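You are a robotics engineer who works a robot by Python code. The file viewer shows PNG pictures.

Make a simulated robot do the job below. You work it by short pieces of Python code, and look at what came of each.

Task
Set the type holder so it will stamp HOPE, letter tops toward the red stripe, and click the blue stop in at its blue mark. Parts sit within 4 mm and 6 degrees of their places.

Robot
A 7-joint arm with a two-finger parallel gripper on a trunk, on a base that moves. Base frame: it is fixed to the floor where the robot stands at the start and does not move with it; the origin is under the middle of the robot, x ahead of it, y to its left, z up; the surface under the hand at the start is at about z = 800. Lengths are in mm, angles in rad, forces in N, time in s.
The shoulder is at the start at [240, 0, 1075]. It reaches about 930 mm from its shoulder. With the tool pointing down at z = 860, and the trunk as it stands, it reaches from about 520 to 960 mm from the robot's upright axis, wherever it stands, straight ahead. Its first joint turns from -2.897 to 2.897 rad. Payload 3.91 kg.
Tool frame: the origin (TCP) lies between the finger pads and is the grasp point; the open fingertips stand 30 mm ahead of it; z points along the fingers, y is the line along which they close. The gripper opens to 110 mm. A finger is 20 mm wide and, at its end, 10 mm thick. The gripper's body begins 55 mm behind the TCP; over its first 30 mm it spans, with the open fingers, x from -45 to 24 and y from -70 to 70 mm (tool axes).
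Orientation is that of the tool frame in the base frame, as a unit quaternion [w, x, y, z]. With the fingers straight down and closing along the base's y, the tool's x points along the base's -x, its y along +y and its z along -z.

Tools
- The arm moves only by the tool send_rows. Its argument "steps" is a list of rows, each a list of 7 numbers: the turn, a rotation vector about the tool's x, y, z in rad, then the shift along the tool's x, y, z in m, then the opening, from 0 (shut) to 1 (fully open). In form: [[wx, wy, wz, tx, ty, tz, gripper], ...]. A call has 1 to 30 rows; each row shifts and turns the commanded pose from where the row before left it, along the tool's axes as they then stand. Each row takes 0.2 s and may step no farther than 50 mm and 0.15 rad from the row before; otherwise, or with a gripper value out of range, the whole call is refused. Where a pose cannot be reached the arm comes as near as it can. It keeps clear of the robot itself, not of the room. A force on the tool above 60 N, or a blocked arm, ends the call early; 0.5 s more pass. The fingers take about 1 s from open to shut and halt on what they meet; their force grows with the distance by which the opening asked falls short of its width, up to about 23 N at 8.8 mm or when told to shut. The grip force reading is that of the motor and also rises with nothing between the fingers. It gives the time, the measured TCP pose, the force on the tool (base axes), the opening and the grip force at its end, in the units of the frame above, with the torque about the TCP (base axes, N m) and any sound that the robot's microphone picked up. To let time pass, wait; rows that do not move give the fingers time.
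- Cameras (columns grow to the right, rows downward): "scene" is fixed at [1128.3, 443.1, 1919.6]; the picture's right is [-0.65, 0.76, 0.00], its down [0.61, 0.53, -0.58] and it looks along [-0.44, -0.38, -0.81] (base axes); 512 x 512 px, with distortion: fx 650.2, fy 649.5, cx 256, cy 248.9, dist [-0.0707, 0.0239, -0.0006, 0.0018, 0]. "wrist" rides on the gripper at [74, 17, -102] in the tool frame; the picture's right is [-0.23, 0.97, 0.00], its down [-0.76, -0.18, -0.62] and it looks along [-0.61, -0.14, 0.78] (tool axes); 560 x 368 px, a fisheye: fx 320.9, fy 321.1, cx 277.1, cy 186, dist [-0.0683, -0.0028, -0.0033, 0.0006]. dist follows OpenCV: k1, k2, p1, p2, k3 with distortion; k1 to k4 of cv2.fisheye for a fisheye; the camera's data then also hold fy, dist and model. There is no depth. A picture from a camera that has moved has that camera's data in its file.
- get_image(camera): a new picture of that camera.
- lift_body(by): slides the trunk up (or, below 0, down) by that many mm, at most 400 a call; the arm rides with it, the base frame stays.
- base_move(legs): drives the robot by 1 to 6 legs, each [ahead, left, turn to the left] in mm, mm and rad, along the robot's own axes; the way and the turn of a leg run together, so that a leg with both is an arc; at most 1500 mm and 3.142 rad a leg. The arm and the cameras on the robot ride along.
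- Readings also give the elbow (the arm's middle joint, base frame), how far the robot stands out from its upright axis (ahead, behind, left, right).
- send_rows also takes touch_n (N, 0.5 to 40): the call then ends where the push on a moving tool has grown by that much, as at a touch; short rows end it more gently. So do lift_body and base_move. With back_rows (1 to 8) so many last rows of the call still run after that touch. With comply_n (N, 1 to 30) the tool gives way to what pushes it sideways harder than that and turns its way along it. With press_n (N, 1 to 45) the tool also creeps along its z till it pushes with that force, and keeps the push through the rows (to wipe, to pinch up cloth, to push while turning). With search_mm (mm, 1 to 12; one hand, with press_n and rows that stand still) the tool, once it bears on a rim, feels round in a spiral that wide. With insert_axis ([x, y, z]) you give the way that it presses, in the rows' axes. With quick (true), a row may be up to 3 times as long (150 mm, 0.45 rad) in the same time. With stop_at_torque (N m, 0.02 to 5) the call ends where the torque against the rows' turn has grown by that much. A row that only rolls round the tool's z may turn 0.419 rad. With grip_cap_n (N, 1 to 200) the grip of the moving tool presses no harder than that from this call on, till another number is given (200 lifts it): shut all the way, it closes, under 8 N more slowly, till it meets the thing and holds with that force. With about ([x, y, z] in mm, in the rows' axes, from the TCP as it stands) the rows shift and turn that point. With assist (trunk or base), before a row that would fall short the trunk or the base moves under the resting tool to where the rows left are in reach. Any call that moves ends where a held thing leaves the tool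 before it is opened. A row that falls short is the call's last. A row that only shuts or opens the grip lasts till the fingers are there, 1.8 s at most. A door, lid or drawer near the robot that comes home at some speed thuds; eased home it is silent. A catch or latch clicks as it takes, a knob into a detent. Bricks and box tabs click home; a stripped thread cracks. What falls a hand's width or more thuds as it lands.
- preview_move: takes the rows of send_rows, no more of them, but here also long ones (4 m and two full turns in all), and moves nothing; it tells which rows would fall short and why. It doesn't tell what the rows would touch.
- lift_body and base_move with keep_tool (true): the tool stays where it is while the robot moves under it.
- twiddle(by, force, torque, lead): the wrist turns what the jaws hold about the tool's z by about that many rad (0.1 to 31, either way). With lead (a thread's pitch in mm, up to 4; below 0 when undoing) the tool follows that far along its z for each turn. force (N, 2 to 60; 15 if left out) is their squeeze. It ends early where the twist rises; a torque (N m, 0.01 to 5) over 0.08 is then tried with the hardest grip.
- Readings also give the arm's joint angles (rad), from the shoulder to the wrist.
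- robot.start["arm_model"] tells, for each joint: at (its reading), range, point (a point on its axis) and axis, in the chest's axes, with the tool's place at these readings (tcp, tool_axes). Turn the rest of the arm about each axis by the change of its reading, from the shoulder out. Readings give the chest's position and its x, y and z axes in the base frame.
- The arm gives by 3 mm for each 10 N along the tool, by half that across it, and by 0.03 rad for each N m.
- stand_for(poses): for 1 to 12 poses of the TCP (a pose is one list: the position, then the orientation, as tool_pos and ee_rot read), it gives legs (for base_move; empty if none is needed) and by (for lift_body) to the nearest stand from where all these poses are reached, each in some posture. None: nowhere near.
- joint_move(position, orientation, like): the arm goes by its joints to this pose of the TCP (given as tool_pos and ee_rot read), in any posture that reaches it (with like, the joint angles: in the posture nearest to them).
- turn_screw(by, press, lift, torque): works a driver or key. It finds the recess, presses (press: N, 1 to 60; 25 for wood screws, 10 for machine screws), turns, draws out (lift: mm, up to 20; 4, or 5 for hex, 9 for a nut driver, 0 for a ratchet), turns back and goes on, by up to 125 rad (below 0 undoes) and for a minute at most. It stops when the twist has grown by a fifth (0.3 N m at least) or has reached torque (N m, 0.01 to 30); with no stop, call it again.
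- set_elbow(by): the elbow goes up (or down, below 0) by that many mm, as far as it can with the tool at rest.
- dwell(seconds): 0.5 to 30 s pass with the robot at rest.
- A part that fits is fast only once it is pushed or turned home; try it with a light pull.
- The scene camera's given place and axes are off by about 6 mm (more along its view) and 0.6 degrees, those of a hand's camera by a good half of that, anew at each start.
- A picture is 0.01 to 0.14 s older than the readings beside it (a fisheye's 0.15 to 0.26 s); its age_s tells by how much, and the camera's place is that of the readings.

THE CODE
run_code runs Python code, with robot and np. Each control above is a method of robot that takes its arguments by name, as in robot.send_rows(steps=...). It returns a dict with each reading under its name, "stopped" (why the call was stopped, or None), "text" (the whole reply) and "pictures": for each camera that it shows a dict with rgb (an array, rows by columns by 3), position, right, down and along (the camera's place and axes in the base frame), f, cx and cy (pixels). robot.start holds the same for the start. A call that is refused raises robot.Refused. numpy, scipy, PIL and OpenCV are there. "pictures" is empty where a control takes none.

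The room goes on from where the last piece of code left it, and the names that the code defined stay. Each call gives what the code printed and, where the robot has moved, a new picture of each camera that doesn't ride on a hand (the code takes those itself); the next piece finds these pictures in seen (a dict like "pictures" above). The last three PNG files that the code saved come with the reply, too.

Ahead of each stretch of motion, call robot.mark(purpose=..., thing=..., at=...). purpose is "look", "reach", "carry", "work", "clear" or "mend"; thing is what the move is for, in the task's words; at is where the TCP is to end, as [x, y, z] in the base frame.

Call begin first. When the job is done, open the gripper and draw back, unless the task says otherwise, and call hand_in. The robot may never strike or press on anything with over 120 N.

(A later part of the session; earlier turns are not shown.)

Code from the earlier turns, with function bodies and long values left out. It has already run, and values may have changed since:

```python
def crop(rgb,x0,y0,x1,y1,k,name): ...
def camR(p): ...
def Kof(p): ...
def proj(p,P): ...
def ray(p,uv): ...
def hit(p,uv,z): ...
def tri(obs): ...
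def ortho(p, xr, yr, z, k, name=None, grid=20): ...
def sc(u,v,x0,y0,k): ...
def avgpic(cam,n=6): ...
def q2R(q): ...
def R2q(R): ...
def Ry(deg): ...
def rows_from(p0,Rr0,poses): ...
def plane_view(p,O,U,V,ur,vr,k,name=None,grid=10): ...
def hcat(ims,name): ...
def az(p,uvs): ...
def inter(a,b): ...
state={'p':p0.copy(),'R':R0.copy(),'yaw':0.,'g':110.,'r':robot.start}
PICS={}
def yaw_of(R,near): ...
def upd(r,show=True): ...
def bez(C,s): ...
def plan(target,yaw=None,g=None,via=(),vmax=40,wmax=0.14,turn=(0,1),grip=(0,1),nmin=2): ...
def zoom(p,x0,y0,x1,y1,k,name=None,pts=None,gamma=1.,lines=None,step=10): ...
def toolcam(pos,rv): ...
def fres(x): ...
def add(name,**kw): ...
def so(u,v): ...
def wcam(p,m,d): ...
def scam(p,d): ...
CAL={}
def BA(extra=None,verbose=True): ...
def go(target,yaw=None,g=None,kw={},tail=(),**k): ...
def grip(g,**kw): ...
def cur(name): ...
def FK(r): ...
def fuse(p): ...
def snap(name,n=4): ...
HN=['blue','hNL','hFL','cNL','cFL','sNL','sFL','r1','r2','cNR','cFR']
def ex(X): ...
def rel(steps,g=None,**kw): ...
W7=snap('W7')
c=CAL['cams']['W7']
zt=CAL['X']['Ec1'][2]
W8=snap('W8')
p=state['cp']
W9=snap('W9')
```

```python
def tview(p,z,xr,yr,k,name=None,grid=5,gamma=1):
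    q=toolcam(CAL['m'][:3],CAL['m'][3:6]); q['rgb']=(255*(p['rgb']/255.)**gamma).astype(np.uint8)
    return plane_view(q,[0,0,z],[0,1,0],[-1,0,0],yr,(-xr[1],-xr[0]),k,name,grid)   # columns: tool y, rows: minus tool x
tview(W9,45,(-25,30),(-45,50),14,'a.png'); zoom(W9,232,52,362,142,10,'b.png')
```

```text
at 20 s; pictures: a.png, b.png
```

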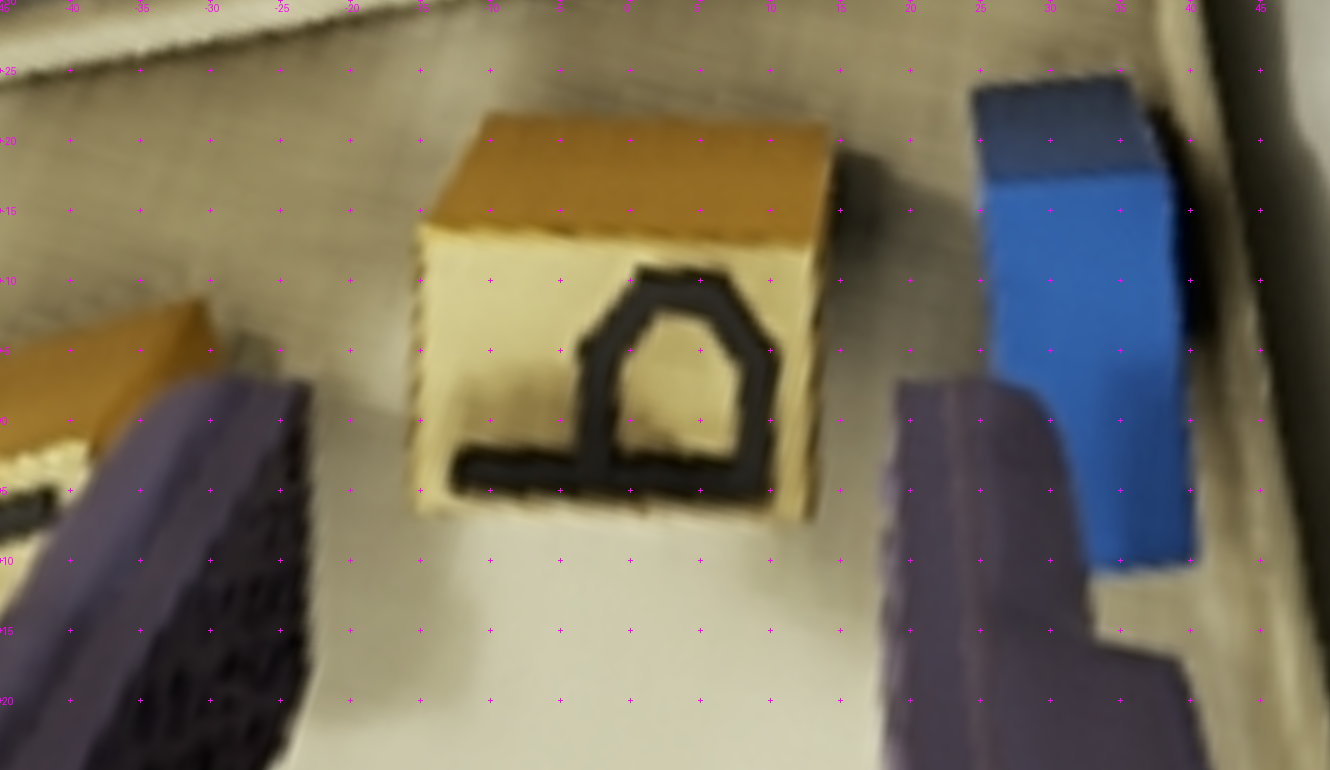

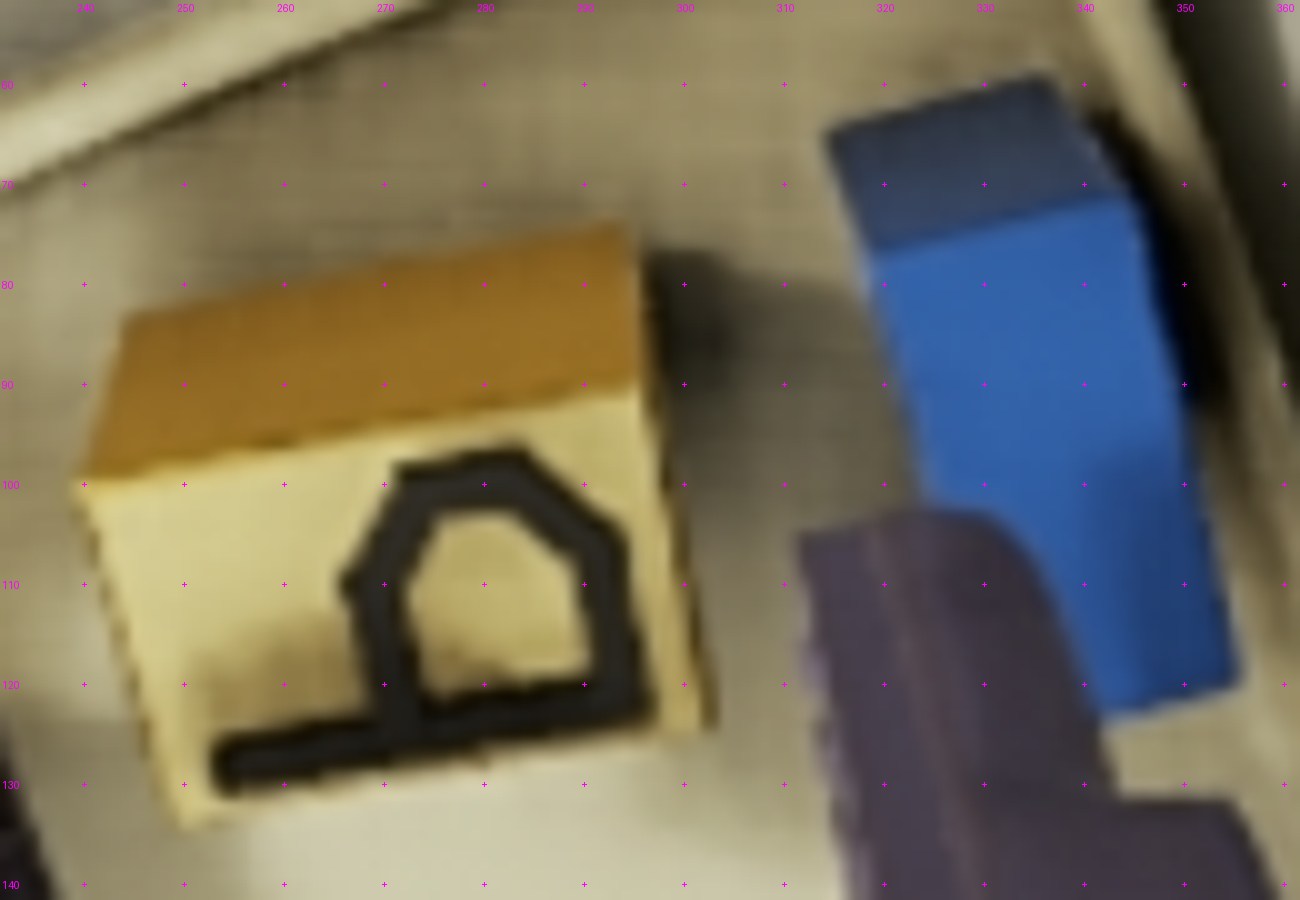

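```python
Rt=state['cR']; p=state['cp']
r=go(p+Rt@[-.5,-3.3,13],yaw=253.5,via=[p+Rt@[-.5,-3.3,4]],vmax=10)
W10=snap('W10'); zoom(W10,232,65,372,160,9,'b.png'); tview(W10,33,(-25,30),(-45,50),14,'a.png')
```

```text
t 21.2 p [740.0, -128.6, 861.5] yaw 253.58 z-axis [ 0.  0. -1.] F [-0.5, 0.1, -0.9] T [-0.01, 0.03, -0.03] w 35.6 gf 0.1 stop None {"joints allow a turn about the tool's z of": [5.411, -0.698]} j [-0.592, 1.808, 1.799, 1.751, 1.37, 1.309, -2.391]
W10 pose [ 739.9 -129.3  862. ] -cmd [ 1.2 -0.7  0. ] [-0.0006  0.0004  0.0034]
at 21 s; pictures: scene, b.png, a.png
```

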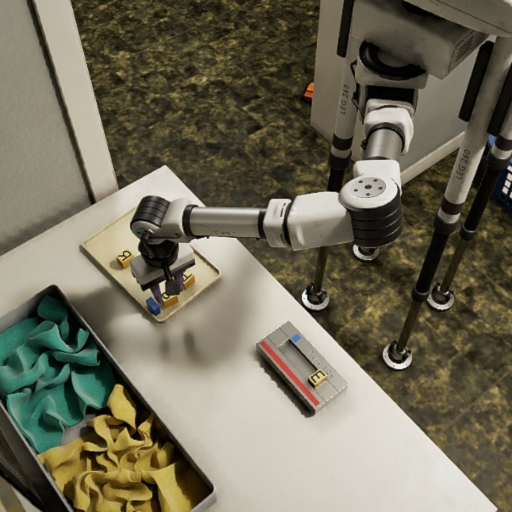

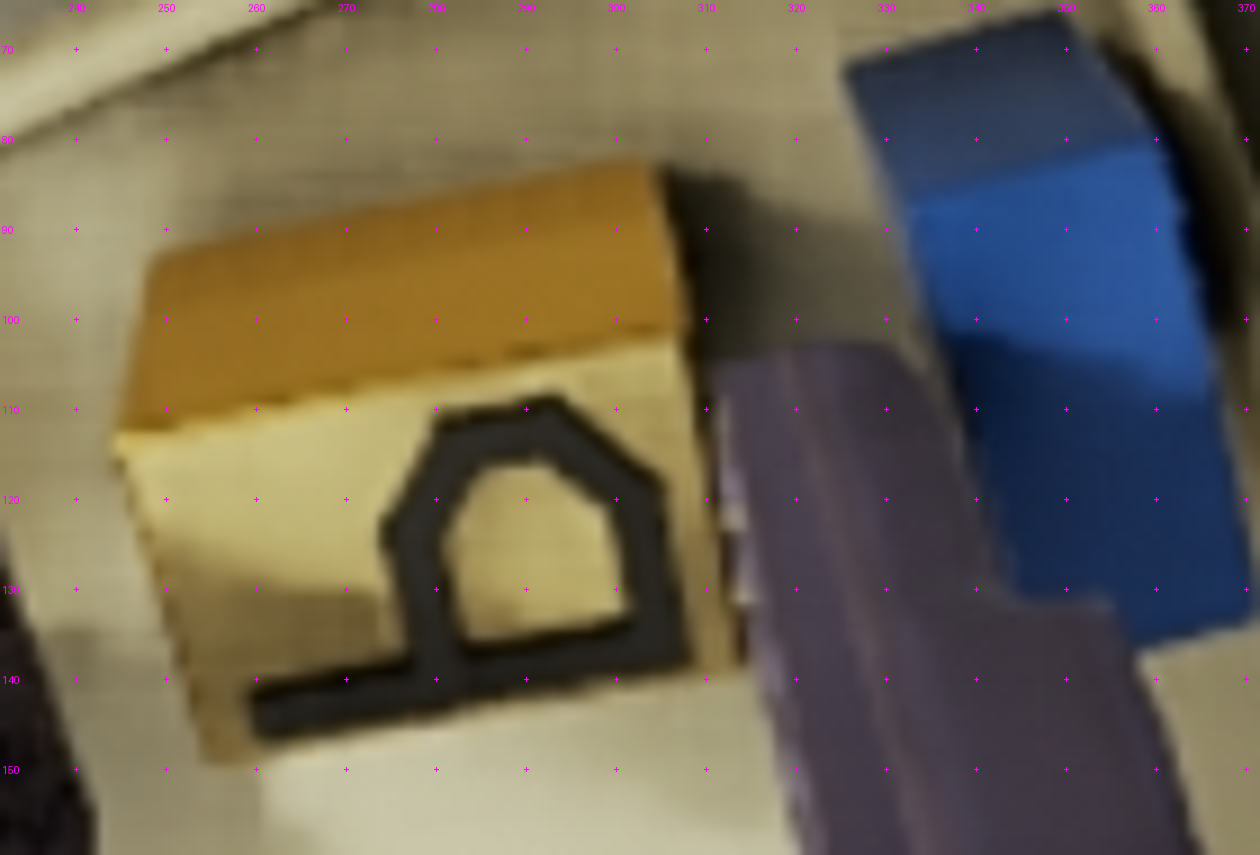

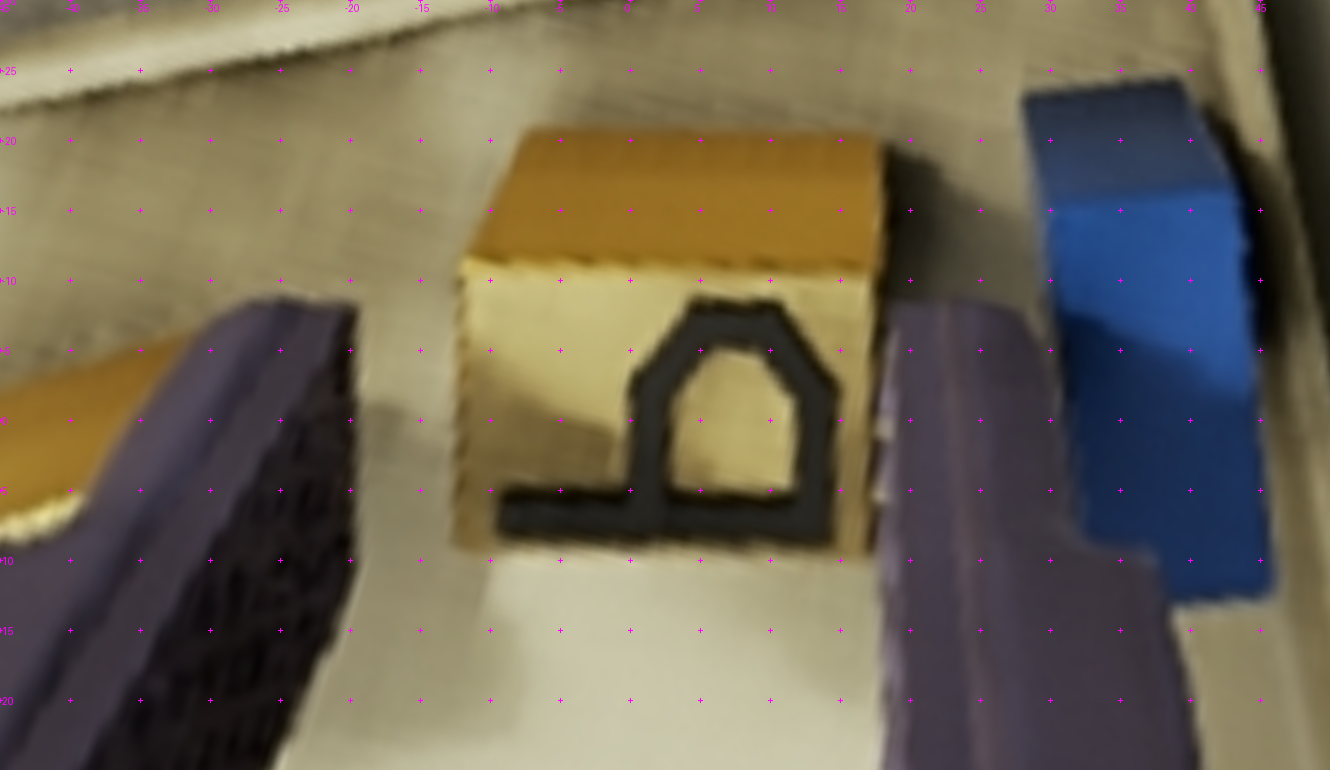

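```python
r=rel([(-.5,.6,1),(-.5,0,2),(0,0,2.5),(0,0,3),(0,0,3),(0,0,2)],touch_n=3)
W11=snap('W11'); zoom(W11,222,75,382,185,8,'b.png'); tview(W11,19.5,(-25,30),(-45,50),14,'a.png')
```

```text
t 22.9 p [739.5, -128.7, 847.3] yaw 253.74 z-axis [ 0.0028 -0.0004 -1.    ] F [0.8, 0.3, -0.4] T [0.01, -0.03, 0.02] w 35.6 gf 0.0 stop None {"joints allow a turn about the tool's z of": [5.411, -0.698]} j [-0.588, 1.782, 1.808, 1.747, 1.4, 1.304, -2.398]
W11 pose [ 740.  -129.5  848. ] -cmd [ 1.   0.2 -0.5] [ 0.0004 -0.0024  0.0043]
at 23 s; pictures: scene, b.png, a.png
```

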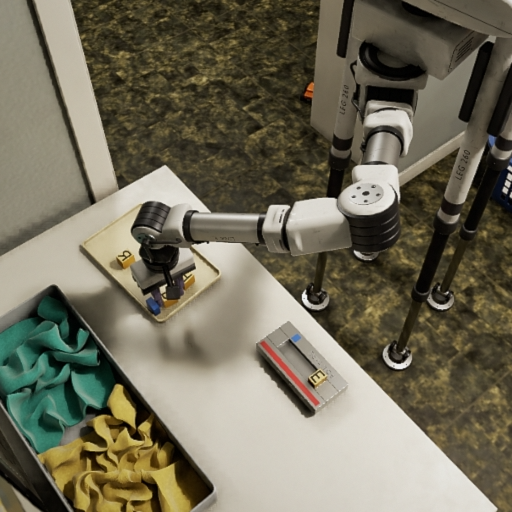

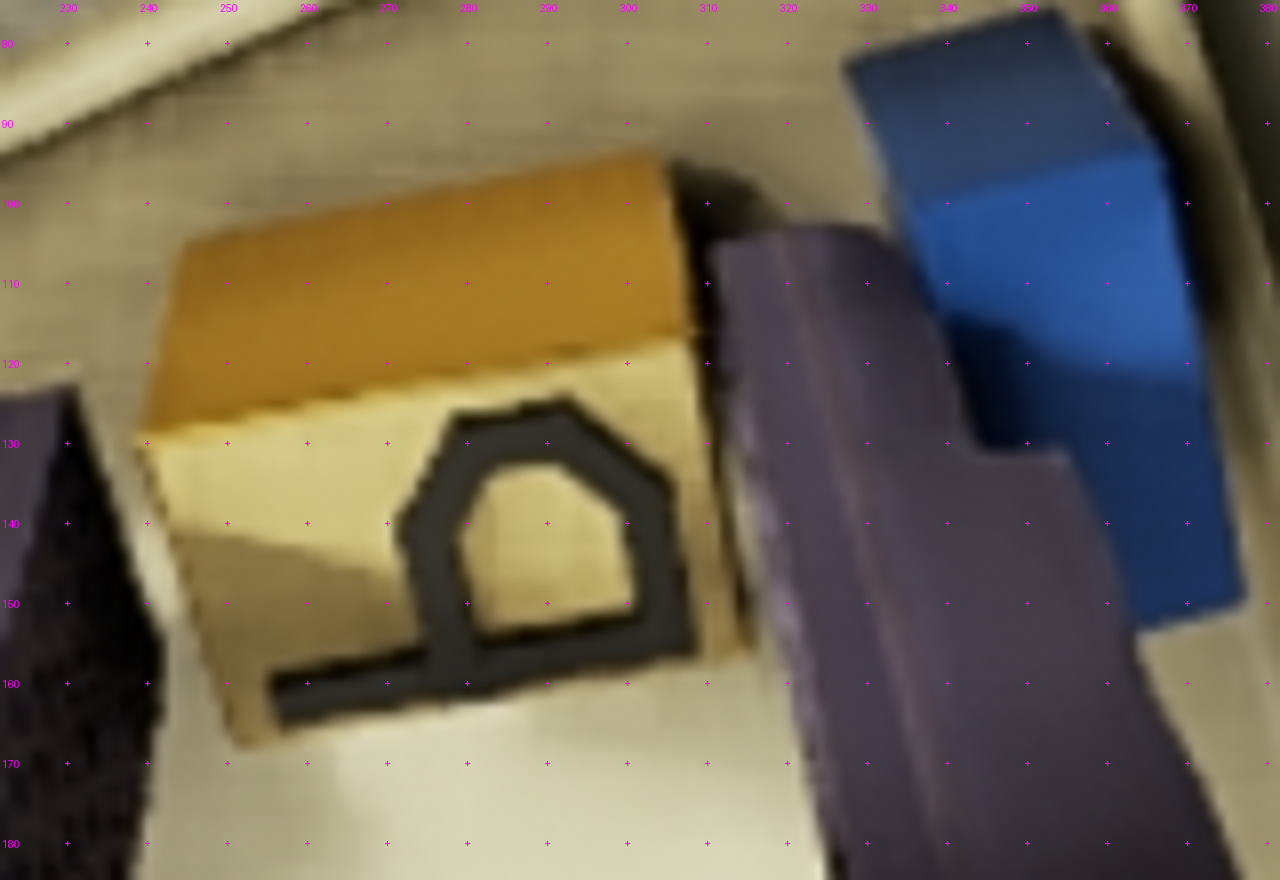

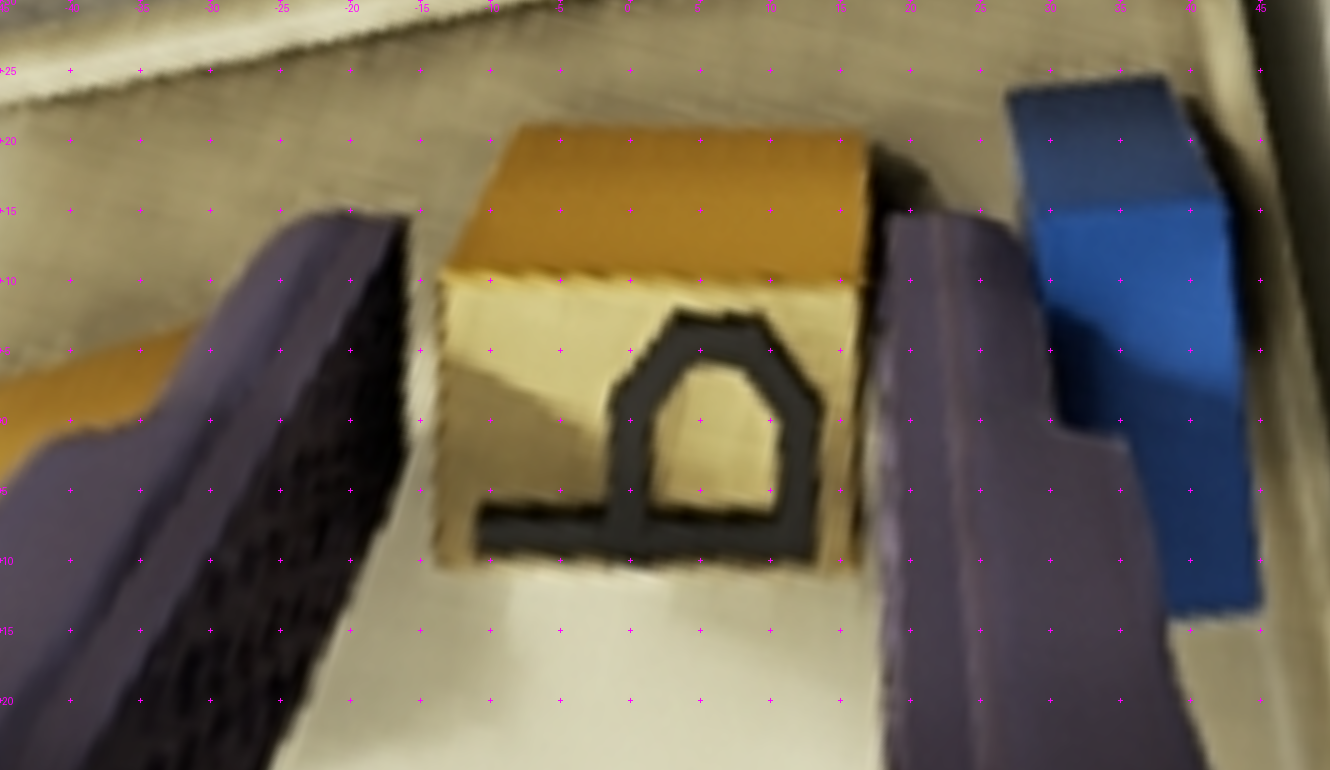

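```python
r=grip(0); W12=snap('W12'); assert 26<r['grip_width']<33
C0=np.array([693.05,213.3,0]); U=np.array([-.1907,-.9816,0])
def chan(s,z,off=(.7,.6,0)): return C0+U*s+[0,0,z]-np.array(off)
t=chan(33.5,873); p=state['cp']
robot.mark(purpose='carry',thing='letter P',at=chan(30.7,858).round(1).tolist())
via=[p+[0,0,50],p+[0,0,75],p+[0,0,95],t+[0,0,80],t+[0,0,65],t+[0,0,45]]
keep=state['p']; state['p']=state['cp']; print(np.round([q[0] for q in plan(t,258.9,via=via,vmax=34)[0]],1)); state['p']=keep
tview(W12,19,(-25,30),(-45,50),14,'a.png')
```

```text
t 23.6 p [739.6, -128.6, 847.5] yaw 253.74 z-axis [ 0.0028 -0.0004 -1.    ] F [0.4, -0.2, 0.3] T [0.02, -0.01, -0.01] w 29.5 gf 23.3 stop None {'mean force': [0.42, 0.29, 0.37], "joints allow a turn about the tool's z of": [5.411, -0.698]} j [-0.588, 1.782, 1.808, 1.747, 1.398, 1.304, -2.396]
W12 pose [ 739.9 -129.5  848.3] -cmd [ 0.9  0.2 -0.2] [ 0.0002 -0.002   0.0038]
[[ 739.  -129.7  859.8]
 [ 738.7 -128.4  882.4]
 [ 735.6 -110.2  909.6]
 [ 730.4  -79.4  922.5]
 [ 724.8  -46.7  929.5]
 [ 719.1  -13.5  933.9]
 [ 713.4   19.9  936.5]
 [ 707.6   53.3  937.6]
 [ 701.9   86.8  937.2]
 [ 696.2  120.1  934.6]
 [ 690.6  152.8  927.8]
 [ 686.4  177.4  906.7]
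 [ 686.   179.8  884.3]
 [ 686.   179.8  873. ]]
at 24 s; pictures: scene, a.png
```

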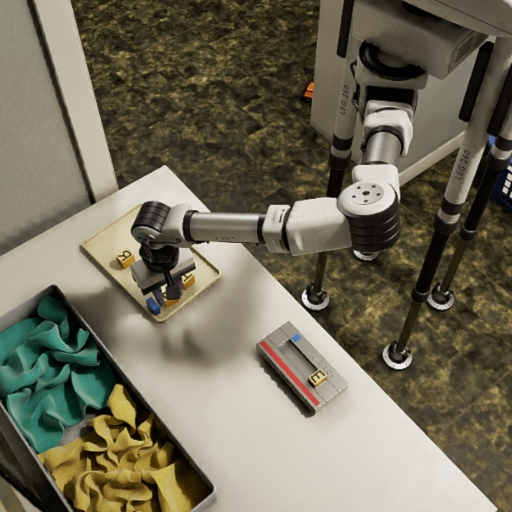

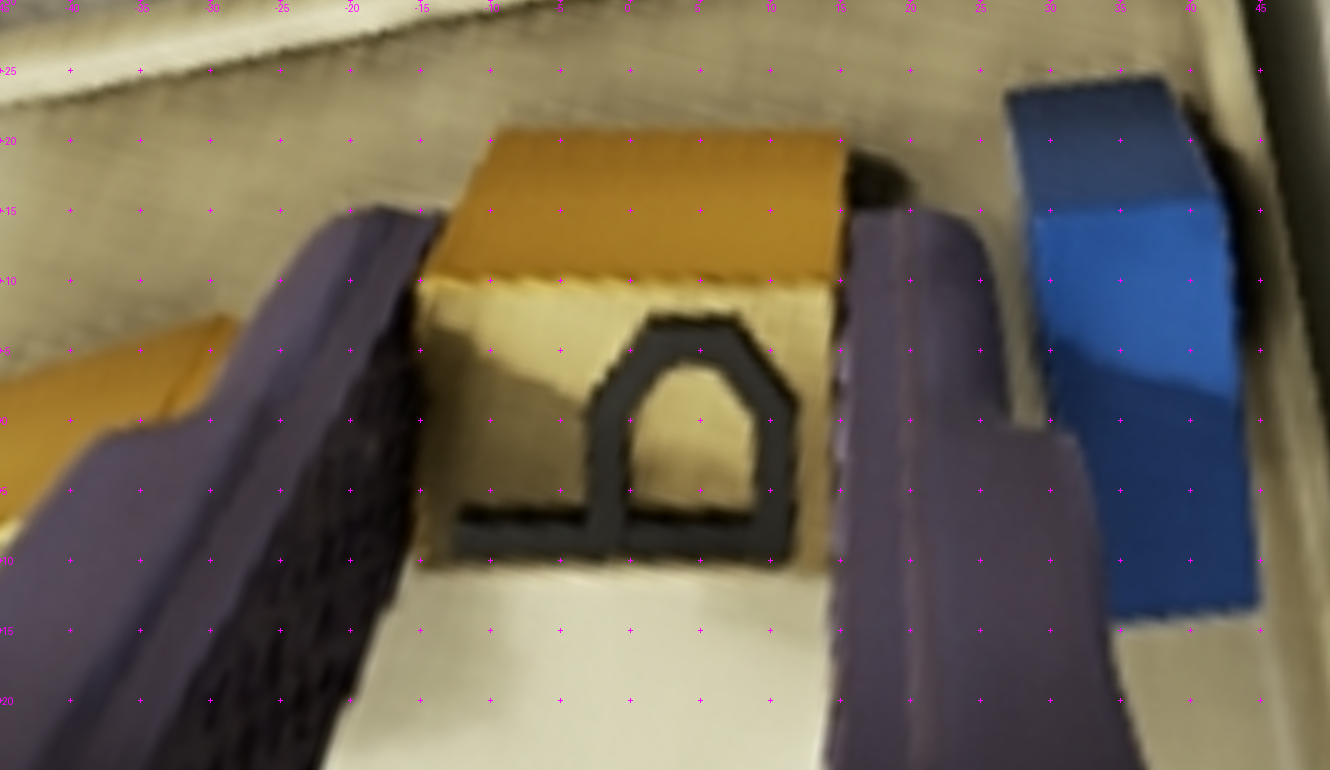

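```python
r=go(t,yaw=258.9,via=via,vmax=34,turn=(.15,.8))
W13=snap('W13'); pts=proj(cur('W13'),[CAL['X'][k] for k in HN])
zoom(W13,180,0,360,240,5,'a.png',pts=pts); tview(W13,48.5,(-75,65),(-45,45),8,'b.png')
```

```text
t 26.8 p [685.3, 181.3, 873.4] yaw 258.88 z-axis [-0.001   0.0044 -1.    ] F [0.1, 0.7, -1.0] T [-0.03, 0.02, -0.01] w 29.5 gf 22.8 stop None {"joints allow a turn about the tool's z of": [4.887, -1.222]} j [-1.306, 1.813, 1.747, 1.885, 1.393, 1.337, -1.913]
W13 pose [685.1 181.4 873.4] -cmd [-0.8  1.6  0.4] [ 0.0047  0.0015 -0.0008]
at 27 s; pictures: scene, a.png, b.png
```

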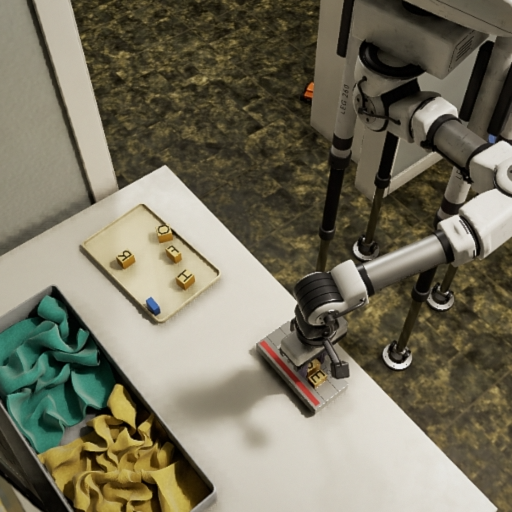

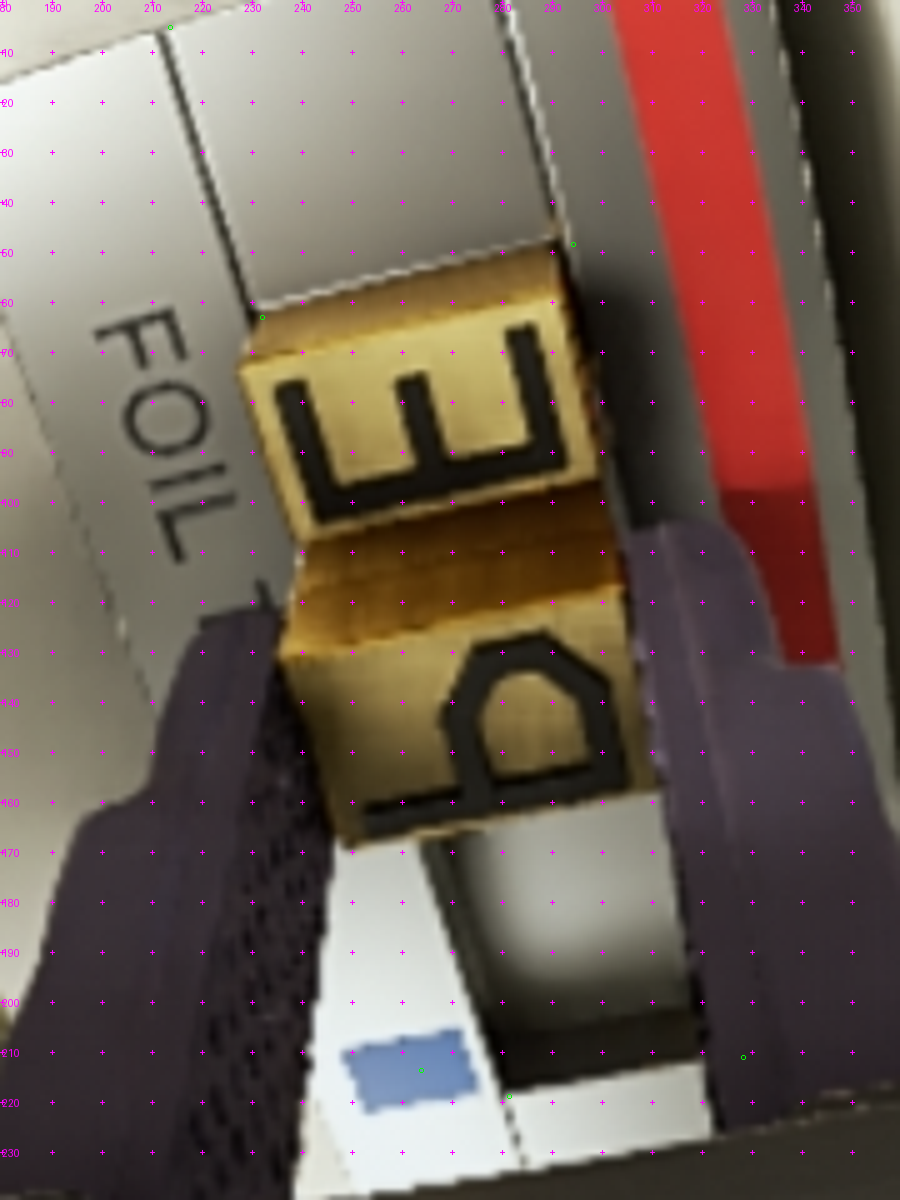

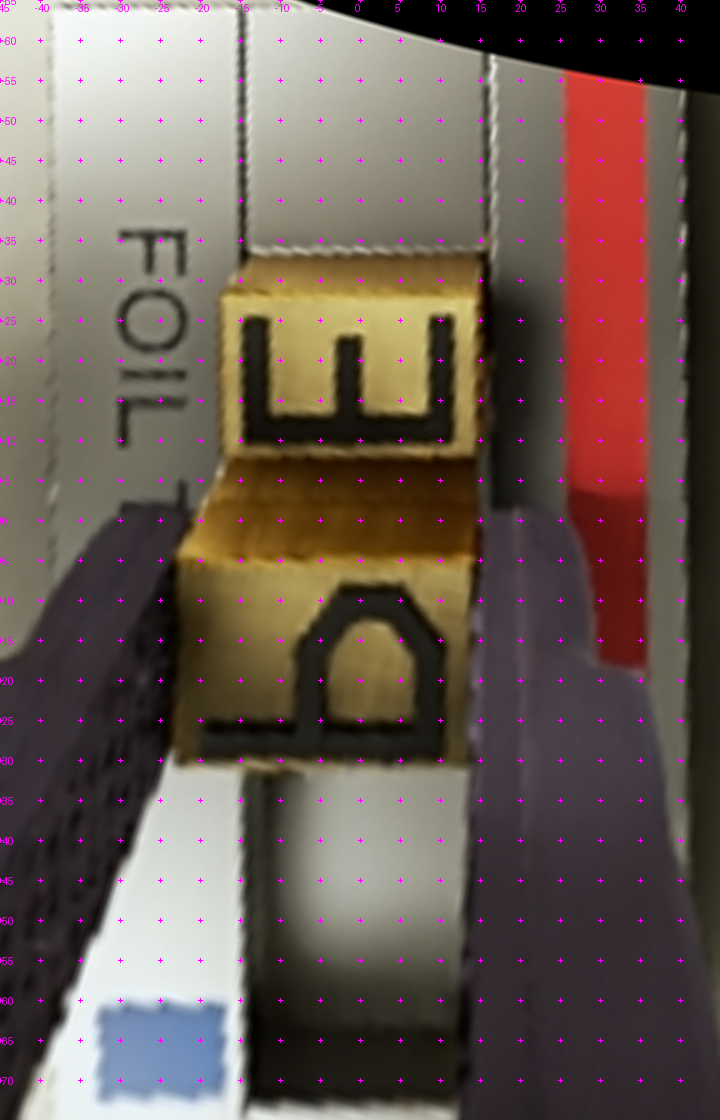

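```python
r=rel([(0,.7,1),(0,0,1.5),(0,0,1.5),(0,0,2),(1,0,2),(1,0,2),(1,0,1.5)]+[(0,0,.8)]*7,touch_n=4)
W14=snap('W14'); zr=W14['tp'][2]-824.8
hcat([tview(W14,zr,(-75,65),(-45,45),7),tview(W14,19,(-40,45),(-30,30),11)],'b.png')
```

```text
t 29.8 p [687.4, 183.3, 857.7] yaw 258.88 z-axis [ 0.0003  0.0028 -1.    ] F [-0.3, 0.7, -1.7] T [-0.04, -0.01, 0.0] w 29.5 gf 22.9 stop None {"joints allow a turn about the tool's z of": [4.887, -1.222]} j [-1.295, 1.792, 1.775, 1.874, 1.417, 1.318, -1.913]
W14 pose [687.7 183.1 857.6] -cmd [0.5 0.4 1.7] [0.004  0.0006 0.0001]
at 30 s; pictures: scene, b.png
```

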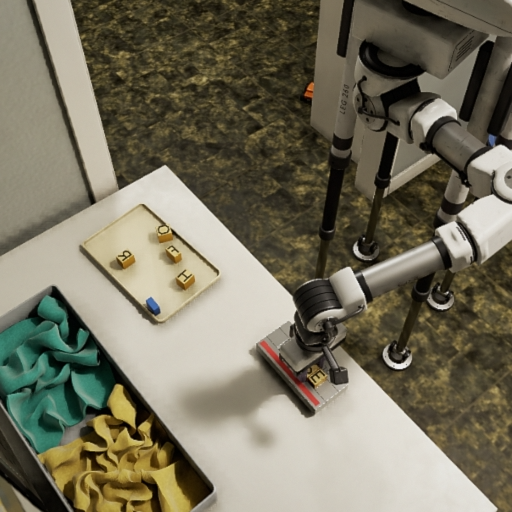

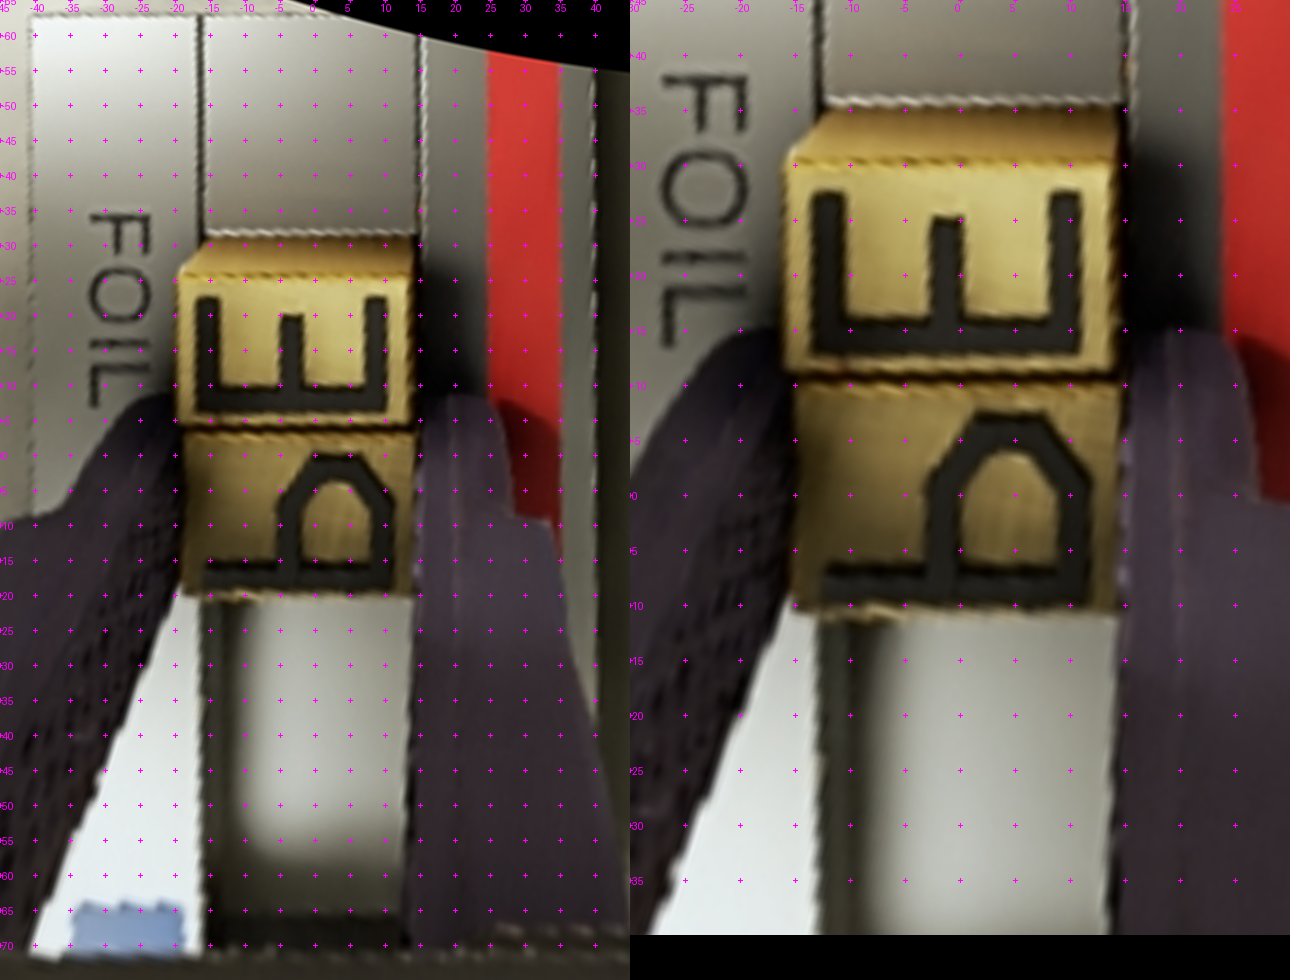

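```python
p=state['cp']
robot.mark(purpose='clear',thing='letter P',at=(p+[0,0,35]).round(1).tolist())
r=grip(44); W15=snap('W15')
robot.mark(purpose='reach',thing='letter O',at=[634.3,-252,848.5])
t=np.array([634.2,-251.6,870])
r=go(t,yaw=240,via=[p+[0,0,50],p+[0,0,75],t+[0,0,60],t+[0,0,40]],turn=(.15,.85),vmax=38)
W16=snap('W16'); crop(W16['rgb'],0,0,560,368,2,'a.png'); tview(W16,W16['tp'][2]-829.5,(-25,30),(-45,45),14,'b.png'); tview(W15,19,(-40,45),(-30,30),11,'c.png')
```

```text
t 30.6 p [687.7, 182.4, 855.6] yaw 258.88 z-axis [ 0.0003  0.0028 -1.    ] F [0.4, -0.2, 1.0] T [0.02, 0.02, 0.01] w 44.3 gf 0.1 stop None {'mean force': [-0.17, 0.0, 0.59], "joints allow a turn about the tool's z of": [4.887, -1.222]} j [-1.295, 1.792, 1.777, 1.874, 1.419, 1.314, -1.913]
W15 pose [688.1 182.7 856.6] -cmd [0.8 0.1 0.7] [ 0.0034  0.     -0.    ]
t 34.0 p [634.5, -249.4, 870.5] yaw 240.00 z-axis [-0.001   0.0017 -1.    ] F [0.0, -0.5, 0.7] T [0.01, -0.02, 0.0] w 44.3 gf 0.0 stop None {"joints allow a turn about the tool's z of": [5.585, -0.524]} j [-0.372, 1.841, 1.765, 1.932, 1.379, 1.302, -2.555]
W16 pose [ 634.8 -250.3  870.4] -cmd [0.6 1.3 0.4] [ 0.0023 -0.0001  0.0011]
at 34 s; pictures: scene, a.png, b.png, c.png
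```

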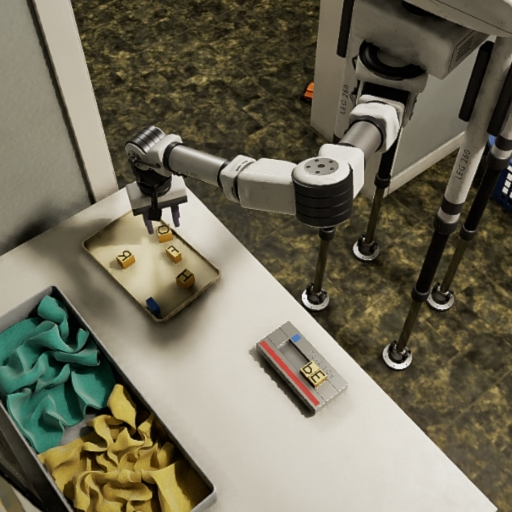

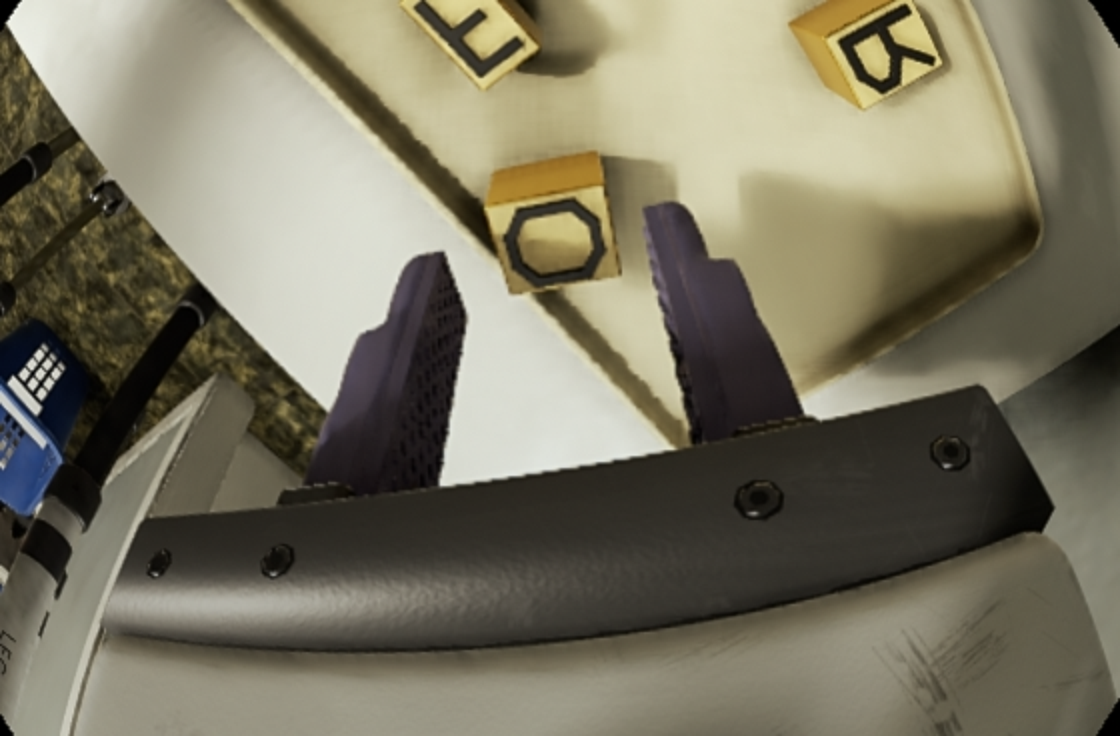

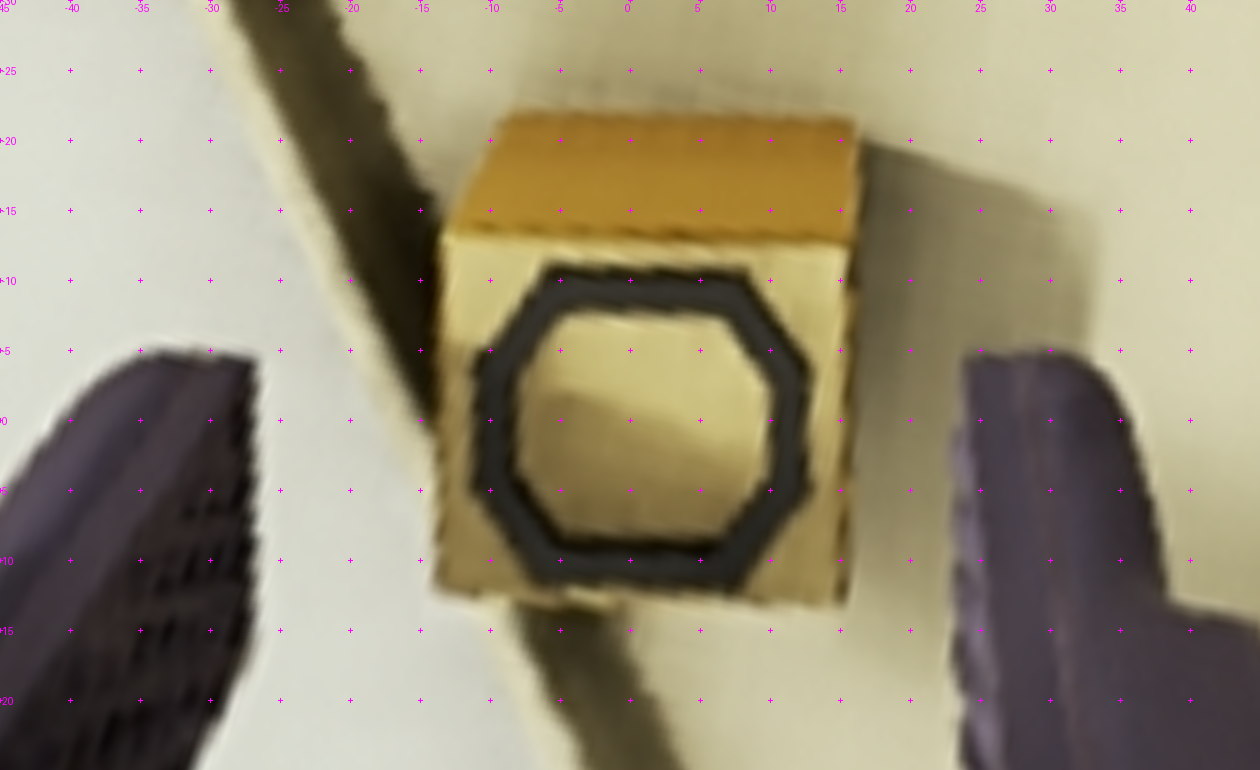

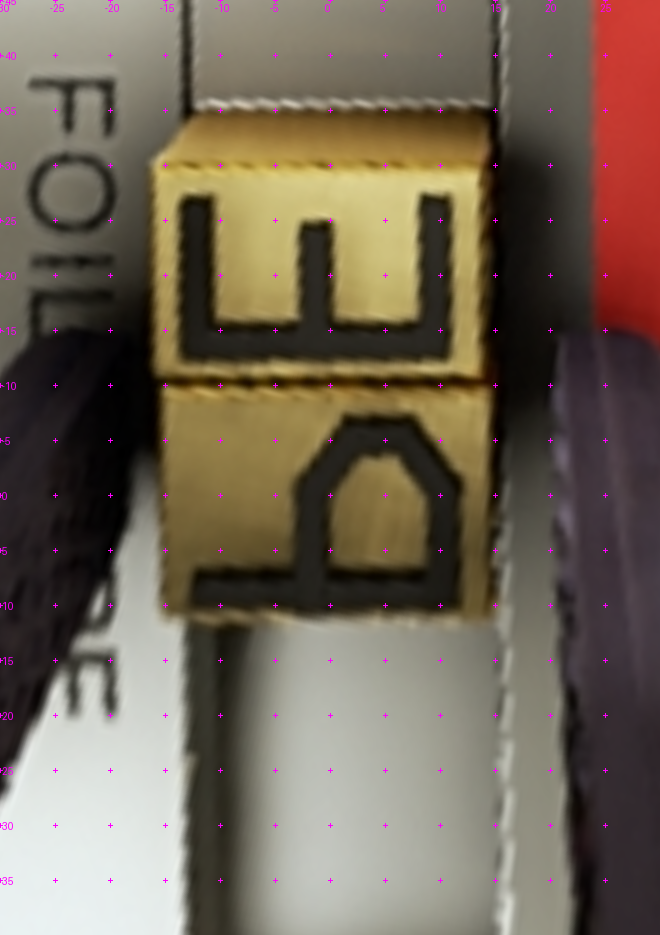

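```python
p=state['cp']; Rt=state['cR']
r=go(p+Rt@[.4,1.1,21.5],yaw=238.7,vmax=14,turn=(0,.6),tail=[0])
if r['grasp_force']<15: r=grip(0)
W17=snap('W17'); assert 26<r['grip_width']<33
tview(W17,19,(-25,30),(-45,45),14,'a.png')
```

```text
t 35.9 p [637.1, -250.3, 850.0] yaw 238.82 z-axis [ 0.0017  0.001  -1.    ] F [-0.8, 0.4, -0.3] T [-0.04, 0.01, -0.03] w 29.6 gf 22.9 stop None {"joints allow a turn about the tool's z of": [5.411, -0.524]} j [-0.361, 1.812, 1.803, 1.925, 1.417, 1.276, -2.538]
W17 pose [ 636.7 -250.4  849.1] -cmd [1.3 1.4 0.6] [ 0.0013 -0.0009  0.0014]
at 36 s; pictures: scene, a.png
```

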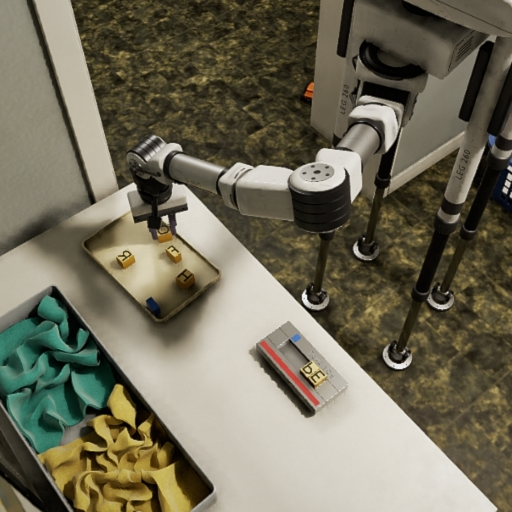

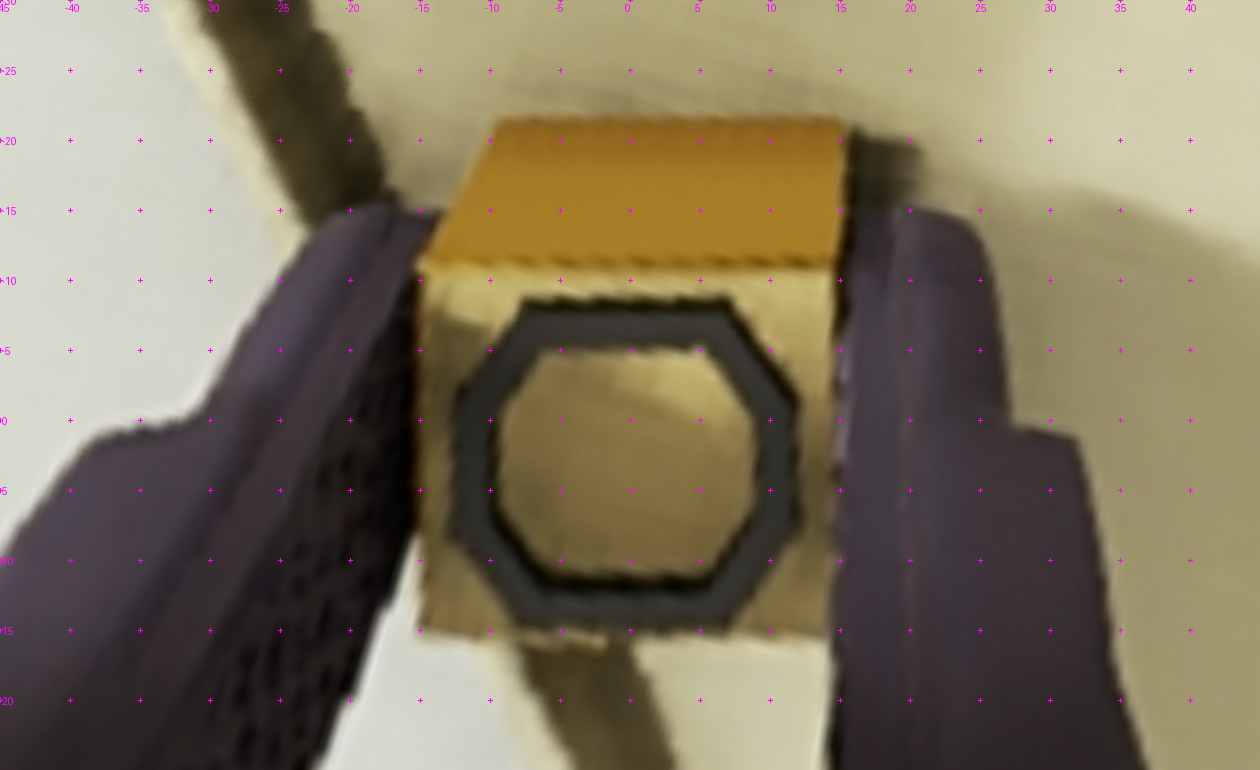

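```python
t=chan(57.6,872,off=(.5,.6,0)); p=state['cp']
robot.mark(purpose='carry',thing='letter O',at=chan(54.5,856).round(1).tolist())
r=go(t,yaw=258.9,via=[p+[0,0,50],p+[0,0,75],p+[0,0,90],t+[0,0,70],t+[0,0,65],t+[0,0,45]],vmax=36,turn=(.12,.8))
W18=snap('W18'); zr=W18['tp'][2]-824.8; print(zr)
hcat([tview(W18,zr,(-65,65),(-40,40),8),tview(W18,zr-14.5,(-40,55),(-30,30),11)],'b.png')
```

```text
t 39.5 p [680.2, 156.3, 873.9] yaw 258.55 z-axis [-0.0021 -0.0069 -1.    ] F [-0.3, -0.2, -1.8] T [0.05, -0.01, 0.02] w 29.6 gf 23.2 stop None {"joints allow a turn about the tool's z of": [4.887, -1.047]} j [-1.288, 1.813, 1.735, 1.929, 1.391, 1.335, -1.97]
W18 pose [681.  155.9 873.2] -cmd [-0.5 -0.2  1.2] [-0.0057  0.0021 -0.0049]
48.37361425734309
at 40 s; pictures: scene, b.png
```

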